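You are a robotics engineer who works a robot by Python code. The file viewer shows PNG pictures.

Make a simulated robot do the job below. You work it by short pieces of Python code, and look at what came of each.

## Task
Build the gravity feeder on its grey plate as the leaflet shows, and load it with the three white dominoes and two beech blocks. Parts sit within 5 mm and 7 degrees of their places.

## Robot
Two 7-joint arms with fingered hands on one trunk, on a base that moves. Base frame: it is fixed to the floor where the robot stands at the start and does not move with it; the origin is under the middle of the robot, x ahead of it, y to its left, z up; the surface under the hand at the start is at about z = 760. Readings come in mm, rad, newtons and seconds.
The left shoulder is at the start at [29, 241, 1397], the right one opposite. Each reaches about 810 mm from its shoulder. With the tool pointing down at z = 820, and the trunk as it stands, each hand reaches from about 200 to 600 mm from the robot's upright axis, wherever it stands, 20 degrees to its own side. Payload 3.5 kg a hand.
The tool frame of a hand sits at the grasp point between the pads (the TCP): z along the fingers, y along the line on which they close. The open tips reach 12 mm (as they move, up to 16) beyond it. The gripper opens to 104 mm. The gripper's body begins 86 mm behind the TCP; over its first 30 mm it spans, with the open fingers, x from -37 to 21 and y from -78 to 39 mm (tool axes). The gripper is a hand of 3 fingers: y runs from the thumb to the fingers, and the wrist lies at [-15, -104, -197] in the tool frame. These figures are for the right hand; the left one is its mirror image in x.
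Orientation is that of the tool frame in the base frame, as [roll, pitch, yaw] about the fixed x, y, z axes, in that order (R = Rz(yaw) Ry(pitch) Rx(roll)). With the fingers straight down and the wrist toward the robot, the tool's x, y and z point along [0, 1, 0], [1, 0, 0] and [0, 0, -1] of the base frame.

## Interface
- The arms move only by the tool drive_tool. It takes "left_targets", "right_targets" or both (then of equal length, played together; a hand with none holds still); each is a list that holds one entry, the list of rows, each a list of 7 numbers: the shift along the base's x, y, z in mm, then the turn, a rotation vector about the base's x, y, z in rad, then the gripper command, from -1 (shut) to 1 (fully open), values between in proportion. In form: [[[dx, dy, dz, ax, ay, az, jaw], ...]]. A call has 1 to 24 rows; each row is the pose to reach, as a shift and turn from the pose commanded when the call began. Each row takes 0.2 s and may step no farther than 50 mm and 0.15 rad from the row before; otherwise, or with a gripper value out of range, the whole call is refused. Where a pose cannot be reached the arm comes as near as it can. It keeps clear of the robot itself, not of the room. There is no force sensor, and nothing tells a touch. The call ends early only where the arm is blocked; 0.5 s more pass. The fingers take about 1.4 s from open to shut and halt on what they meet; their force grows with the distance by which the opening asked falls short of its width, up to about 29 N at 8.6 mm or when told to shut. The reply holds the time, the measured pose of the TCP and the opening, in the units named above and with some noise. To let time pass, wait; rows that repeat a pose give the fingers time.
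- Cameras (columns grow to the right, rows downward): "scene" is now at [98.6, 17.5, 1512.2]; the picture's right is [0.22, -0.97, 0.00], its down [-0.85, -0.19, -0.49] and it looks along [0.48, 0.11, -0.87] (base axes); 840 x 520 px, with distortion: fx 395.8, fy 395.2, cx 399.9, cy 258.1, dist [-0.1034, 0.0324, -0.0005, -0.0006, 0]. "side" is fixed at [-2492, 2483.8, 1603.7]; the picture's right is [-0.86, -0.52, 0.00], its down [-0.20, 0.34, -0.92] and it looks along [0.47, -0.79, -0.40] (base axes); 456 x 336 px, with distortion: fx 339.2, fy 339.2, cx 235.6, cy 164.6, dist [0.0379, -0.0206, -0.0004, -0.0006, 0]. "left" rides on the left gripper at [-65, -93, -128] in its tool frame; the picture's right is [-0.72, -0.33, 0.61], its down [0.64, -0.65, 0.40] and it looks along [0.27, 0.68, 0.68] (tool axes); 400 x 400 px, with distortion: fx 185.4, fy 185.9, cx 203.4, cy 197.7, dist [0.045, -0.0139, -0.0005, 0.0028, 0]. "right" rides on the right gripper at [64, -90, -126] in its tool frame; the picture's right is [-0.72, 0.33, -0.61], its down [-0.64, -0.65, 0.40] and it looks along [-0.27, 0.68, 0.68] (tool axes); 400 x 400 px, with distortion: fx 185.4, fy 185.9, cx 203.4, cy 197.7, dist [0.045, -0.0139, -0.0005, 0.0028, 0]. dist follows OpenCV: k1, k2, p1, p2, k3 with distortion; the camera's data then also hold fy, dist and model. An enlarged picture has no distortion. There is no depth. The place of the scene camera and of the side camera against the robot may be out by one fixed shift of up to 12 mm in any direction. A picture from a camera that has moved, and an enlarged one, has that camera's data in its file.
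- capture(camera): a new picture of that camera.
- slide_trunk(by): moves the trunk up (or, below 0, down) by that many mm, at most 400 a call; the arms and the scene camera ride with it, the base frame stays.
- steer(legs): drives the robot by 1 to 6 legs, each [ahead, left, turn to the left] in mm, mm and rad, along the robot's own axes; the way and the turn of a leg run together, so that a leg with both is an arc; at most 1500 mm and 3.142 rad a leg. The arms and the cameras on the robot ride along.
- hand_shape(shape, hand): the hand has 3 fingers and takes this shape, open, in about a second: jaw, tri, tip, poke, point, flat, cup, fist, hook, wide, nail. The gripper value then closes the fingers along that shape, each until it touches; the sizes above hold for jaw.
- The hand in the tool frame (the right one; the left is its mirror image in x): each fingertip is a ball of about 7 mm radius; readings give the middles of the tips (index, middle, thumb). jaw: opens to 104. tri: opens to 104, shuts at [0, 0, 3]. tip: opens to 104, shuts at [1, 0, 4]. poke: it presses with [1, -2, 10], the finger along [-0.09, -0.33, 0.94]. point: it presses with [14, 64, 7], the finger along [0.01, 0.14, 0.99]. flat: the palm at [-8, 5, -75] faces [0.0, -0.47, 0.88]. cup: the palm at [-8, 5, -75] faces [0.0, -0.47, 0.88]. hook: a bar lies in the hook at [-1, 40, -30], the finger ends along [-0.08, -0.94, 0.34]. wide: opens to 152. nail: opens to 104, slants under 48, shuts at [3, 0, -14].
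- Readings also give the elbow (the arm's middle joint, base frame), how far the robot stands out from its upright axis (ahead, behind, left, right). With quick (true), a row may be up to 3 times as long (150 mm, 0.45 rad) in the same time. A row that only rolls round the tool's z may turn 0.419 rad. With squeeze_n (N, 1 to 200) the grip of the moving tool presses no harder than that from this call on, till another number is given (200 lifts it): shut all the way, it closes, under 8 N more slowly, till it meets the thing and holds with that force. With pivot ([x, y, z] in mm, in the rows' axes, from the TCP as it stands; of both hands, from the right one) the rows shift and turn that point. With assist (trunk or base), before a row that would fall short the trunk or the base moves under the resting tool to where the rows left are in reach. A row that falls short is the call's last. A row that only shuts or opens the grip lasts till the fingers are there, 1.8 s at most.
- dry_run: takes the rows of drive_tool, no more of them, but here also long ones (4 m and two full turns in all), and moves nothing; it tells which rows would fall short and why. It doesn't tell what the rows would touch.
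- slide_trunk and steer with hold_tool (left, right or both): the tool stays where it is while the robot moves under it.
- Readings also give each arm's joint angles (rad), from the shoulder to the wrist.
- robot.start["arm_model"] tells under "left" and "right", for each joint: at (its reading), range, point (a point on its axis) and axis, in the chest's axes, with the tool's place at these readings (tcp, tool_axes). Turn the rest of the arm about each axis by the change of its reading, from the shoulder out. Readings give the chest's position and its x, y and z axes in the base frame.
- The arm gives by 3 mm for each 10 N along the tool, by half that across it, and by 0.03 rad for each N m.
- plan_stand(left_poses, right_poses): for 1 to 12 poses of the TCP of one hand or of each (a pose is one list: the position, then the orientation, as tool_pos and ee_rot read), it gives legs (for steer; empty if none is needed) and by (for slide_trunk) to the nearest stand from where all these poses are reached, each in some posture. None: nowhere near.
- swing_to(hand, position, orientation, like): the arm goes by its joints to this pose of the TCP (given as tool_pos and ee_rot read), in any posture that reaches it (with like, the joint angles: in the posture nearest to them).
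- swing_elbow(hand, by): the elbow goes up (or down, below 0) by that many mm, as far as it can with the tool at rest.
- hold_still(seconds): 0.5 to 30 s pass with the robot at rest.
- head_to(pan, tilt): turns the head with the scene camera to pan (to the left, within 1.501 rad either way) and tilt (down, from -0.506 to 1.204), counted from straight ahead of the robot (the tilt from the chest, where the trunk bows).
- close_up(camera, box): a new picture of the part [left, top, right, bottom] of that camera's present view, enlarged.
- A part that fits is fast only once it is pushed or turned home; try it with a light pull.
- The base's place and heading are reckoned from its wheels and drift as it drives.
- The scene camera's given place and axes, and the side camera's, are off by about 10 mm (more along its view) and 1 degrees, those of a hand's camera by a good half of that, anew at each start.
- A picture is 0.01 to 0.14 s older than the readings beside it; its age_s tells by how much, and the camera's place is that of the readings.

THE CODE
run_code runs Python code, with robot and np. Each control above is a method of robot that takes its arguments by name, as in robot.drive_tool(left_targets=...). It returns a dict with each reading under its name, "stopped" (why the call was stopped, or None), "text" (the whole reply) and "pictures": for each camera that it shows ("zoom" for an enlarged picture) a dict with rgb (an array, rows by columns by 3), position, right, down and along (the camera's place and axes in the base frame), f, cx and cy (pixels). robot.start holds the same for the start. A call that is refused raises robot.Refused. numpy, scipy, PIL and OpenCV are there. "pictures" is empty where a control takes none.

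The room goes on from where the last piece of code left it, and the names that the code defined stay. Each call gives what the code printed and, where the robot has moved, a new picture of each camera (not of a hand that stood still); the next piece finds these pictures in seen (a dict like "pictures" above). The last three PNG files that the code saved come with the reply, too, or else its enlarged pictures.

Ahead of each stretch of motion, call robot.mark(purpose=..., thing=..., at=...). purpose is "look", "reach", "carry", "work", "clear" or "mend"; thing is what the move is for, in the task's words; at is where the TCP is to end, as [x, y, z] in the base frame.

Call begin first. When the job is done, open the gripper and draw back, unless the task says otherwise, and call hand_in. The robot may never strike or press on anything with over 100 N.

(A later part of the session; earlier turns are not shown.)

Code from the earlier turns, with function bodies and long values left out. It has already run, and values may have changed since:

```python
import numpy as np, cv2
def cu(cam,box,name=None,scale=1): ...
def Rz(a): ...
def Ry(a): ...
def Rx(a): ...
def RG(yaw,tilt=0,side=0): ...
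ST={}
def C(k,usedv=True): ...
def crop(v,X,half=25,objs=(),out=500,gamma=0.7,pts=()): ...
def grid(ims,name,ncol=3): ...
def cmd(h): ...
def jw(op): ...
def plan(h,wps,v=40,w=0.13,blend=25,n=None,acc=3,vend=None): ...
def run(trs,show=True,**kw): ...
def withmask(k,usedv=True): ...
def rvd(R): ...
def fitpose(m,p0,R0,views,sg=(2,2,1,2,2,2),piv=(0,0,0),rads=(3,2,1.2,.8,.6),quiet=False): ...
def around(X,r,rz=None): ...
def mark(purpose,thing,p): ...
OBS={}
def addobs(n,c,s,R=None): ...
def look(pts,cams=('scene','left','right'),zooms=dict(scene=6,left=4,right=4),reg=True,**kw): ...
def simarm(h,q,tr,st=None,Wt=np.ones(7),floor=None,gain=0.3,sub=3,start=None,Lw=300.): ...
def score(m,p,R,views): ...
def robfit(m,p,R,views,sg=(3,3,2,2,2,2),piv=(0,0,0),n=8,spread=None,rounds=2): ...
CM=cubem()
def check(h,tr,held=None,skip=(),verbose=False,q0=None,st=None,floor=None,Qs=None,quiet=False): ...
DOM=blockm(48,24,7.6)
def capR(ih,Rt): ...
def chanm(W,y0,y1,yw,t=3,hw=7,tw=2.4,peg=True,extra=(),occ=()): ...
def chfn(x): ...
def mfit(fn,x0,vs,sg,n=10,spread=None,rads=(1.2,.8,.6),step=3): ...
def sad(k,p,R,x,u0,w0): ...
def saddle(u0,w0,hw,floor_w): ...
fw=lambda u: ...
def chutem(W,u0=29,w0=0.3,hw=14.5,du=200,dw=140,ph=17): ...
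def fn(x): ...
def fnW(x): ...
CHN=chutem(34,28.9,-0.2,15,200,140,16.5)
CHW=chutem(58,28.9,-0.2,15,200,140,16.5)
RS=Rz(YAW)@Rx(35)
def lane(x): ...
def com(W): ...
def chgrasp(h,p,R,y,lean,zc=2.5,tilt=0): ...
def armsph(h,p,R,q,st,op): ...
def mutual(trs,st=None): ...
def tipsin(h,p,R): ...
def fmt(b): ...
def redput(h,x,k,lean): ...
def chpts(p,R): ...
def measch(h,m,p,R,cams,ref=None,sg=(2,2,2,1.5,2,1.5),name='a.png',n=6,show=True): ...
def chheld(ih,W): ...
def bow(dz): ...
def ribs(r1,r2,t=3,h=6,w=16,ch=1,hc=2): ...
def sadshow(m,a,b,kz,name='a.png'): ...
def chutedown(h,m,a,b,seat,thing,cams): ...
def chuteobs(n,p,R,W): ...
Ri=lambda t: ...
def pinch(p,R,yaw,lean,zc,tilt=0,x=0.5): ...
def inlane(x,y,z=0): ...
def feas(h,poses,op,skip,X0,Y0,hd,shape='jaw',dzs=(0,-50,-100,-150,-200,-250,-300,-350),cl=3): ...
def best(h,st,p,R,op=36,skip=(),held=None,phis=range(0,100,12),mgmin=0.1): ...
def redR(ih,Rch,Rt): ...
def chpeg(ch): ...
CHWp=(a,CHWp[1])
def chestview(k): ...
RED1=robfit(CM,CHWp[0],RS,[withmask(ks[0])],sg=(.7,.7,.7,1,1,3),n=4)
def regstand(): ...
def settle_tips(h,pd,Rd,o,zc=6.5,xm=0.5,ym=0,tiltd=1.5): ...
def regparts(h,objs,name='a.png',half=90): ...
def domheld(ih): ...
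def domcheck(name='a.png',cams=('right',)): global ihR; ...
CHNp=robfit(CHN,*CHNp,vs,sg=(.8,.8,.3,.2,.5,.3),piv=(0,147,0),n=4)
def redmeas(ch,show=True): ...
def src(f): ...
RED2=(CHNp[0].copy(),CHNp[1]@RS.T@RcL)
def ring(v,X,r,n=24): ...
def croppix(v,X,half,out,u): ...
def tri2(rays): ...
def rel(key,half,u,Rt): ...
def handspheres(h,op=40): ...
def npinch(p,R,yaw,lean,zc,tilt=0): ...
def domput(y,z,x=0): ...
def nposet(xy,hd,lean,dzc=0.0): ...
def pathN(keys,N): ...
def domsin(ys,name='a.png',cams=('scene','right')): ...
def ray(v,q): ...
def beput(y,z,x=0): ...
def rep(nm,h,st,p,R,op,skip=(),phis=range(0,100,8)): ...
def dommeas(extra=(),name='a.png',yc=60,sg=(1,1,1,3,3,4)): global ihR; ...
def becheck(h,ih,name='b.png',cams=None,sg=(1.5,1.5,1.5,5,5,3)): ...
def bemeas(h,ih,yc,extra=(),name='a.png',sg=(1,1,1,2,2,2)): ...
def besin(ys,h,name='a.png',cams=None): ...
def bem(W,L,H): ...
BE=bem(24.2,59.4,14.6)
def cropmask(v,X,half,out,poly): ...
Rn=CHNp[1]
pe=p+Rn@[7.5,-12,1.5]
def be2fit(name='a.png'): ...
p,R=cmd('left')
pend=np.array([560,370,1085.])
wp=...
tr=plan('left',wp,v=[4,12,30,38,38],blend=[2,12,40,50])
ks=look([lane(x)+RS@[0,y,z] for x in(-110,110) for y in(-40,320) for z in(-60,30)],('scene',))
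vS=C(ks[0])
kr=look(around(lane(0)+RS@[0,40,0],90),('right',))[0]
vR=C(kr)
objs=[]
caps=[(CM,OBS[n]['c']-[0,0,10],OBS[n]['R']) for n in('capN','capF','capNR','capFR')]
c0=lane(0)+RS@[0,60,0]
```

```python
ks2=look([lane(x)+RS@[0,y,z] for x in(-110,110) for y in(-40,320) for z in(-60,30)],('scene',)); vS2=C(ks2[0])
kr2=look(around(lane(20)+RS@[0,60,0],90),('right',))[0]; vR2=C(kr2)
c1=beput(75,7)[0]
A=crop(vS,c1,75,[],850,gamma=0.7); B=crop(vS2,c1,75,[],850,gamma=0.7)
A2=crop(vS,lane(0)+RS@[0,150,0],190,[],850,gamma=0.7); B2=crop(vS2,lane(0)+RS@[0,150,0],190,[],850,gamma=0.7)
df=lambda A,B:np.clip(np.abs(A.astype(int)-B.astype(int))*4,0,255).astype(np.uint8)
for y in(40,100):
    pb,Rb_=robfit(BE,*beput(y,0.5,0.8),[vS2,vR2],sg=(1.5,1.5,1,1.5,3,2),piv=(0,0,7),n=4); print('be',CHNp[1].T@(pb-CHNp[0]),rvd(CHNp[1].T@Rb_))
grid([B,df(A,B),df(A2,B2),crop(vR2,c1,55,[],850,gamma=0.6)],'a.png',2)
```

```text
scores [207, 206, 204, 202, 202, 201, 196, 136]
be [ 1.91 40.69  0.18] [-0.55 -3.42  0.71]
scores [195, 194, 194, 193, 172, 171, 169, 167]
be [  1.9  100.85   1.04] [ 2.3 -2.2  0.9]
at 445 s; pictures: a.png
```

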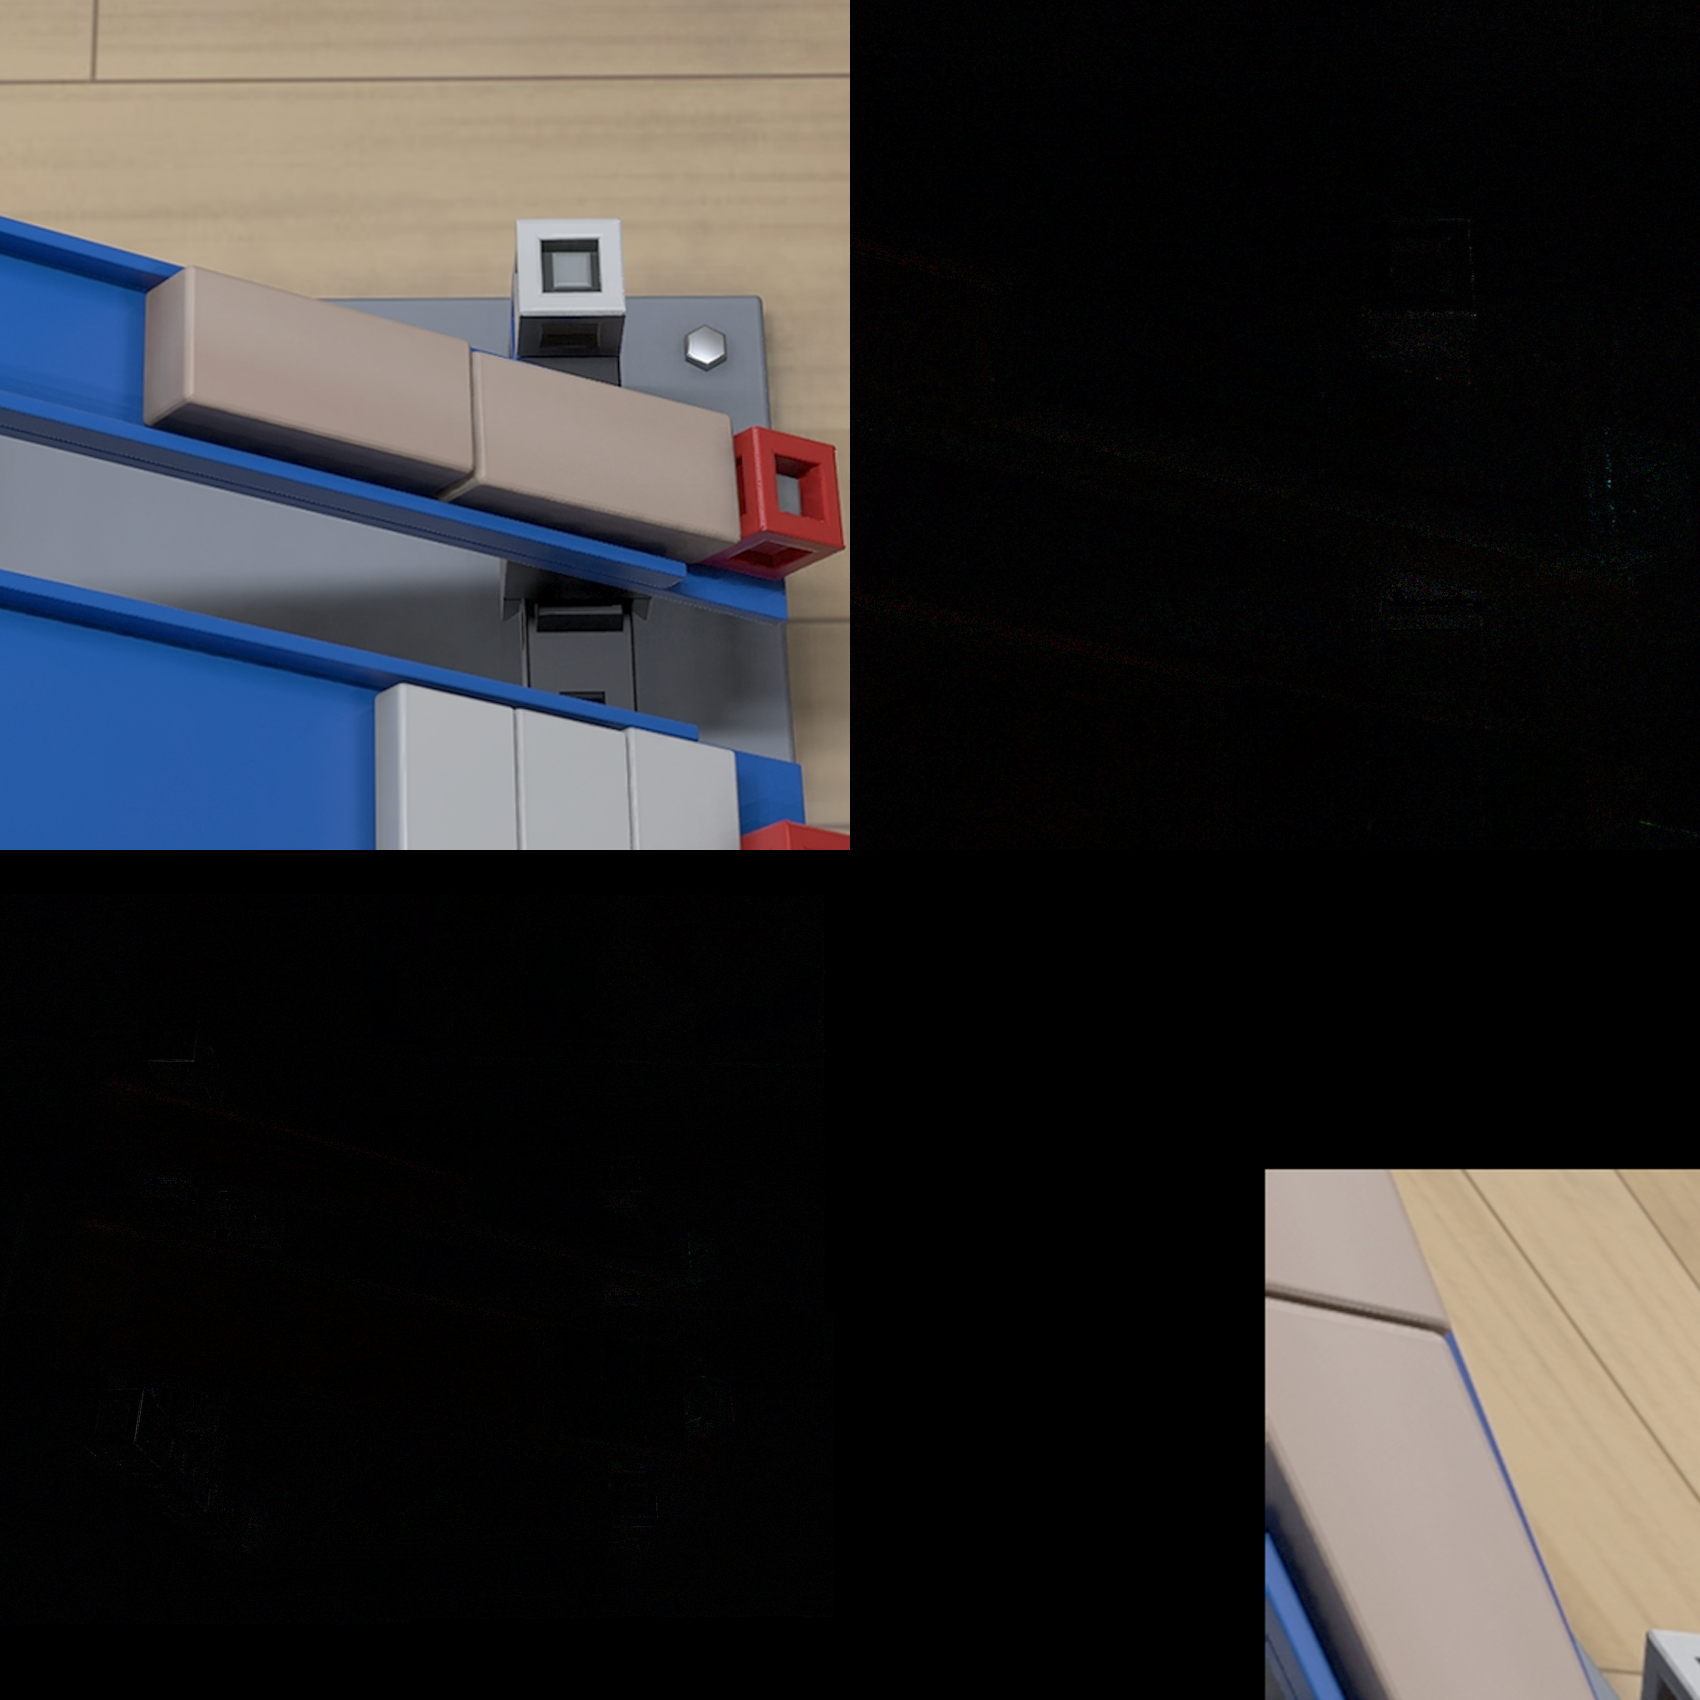

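```python
def frames(cam,bx,n=4):
    out=[];ts=[]
    for i in range(n):
        r=robot.close_up(camera=cam,box=bx); out.append(r['pictures']['zoom']['rgb'].astype(float)); ts.append(r.get('time_s'))
    return np.array(out),ts,r
res=[]
for cam,bx in (('scene',[370,300,460,356]),('left',[150,140,290,340]),('scene',[130,120,270,250]),('right',[150,140,290,320])):
    F,ts,r=frames(cam,bx); print(cam,ts); sd=F.std(0).mean(2); print(np.percentile(sd,[50,99,99.9]))
    res+= [cv2.resize(F[0].astype(np.uint8),(420,420)),cv2.resize(np.dstack([np.clip(sd*25,0,255)]*3).astype(np.uint8),(420,420),interpolation=cv2.INTER_AREA)]
print(r['text'][:1500])
grid(res,'a.png',4)
```

```text
scene [None, None, None, None]
[0.59 1.2  2.2 ]
left [None, None, None, None]
[ 7.96 10.51 14.24]
scene [None, None, None, None]
[0.59 1.33 4.17]
right [None, None, None, None]
[3.64 6.42 7.06]
2.26 times; it has an f, cx and cy of its own
at 450 s; pictures: a.png
```

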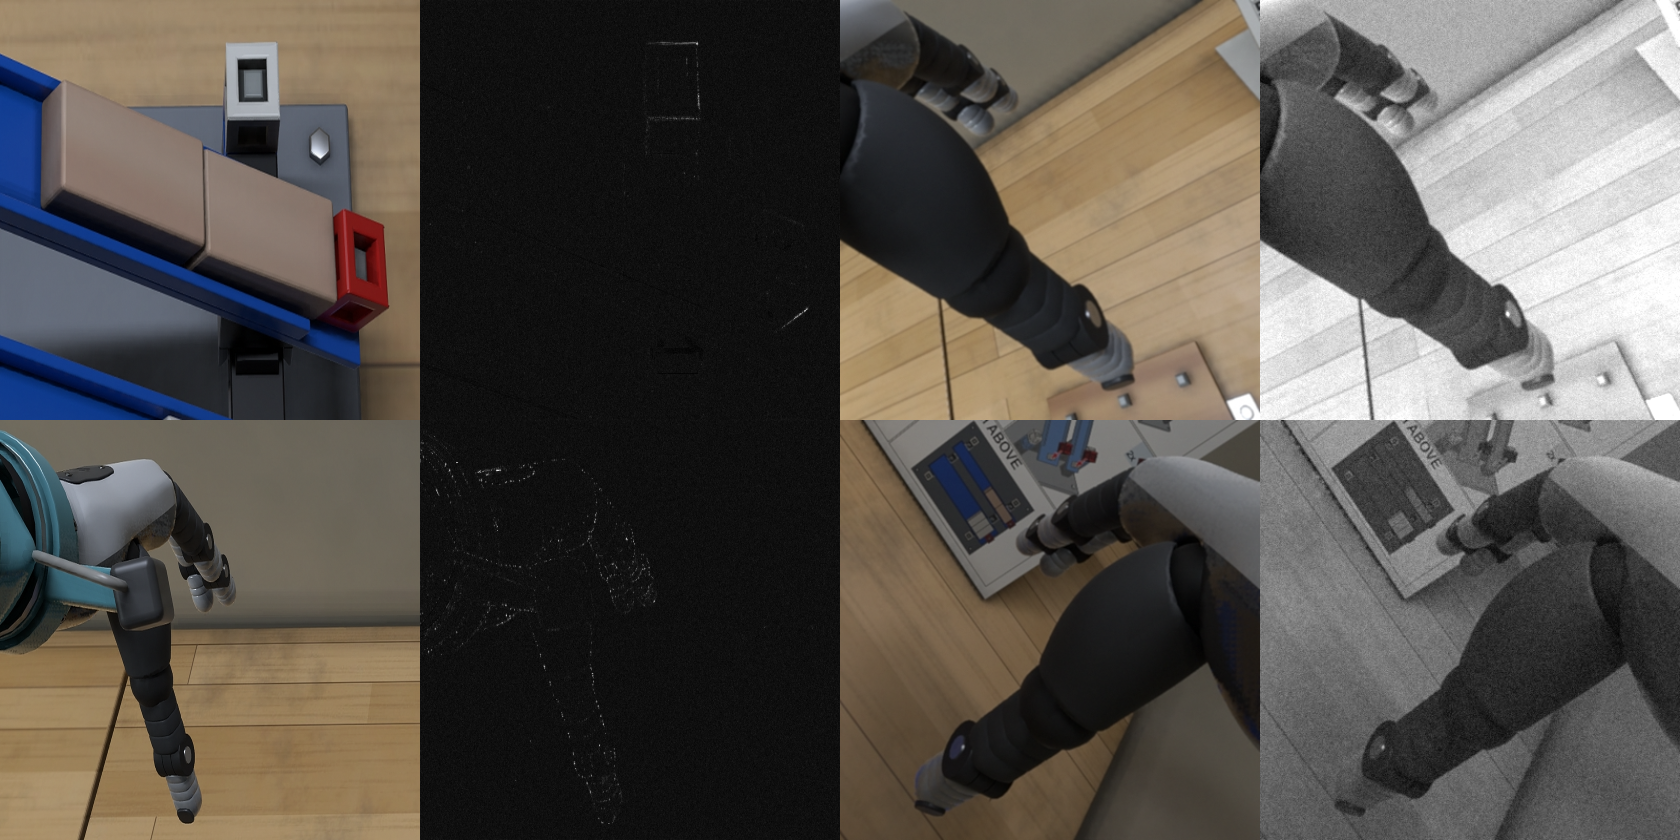

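Request:
hand_in()

```text
Handed in.
```

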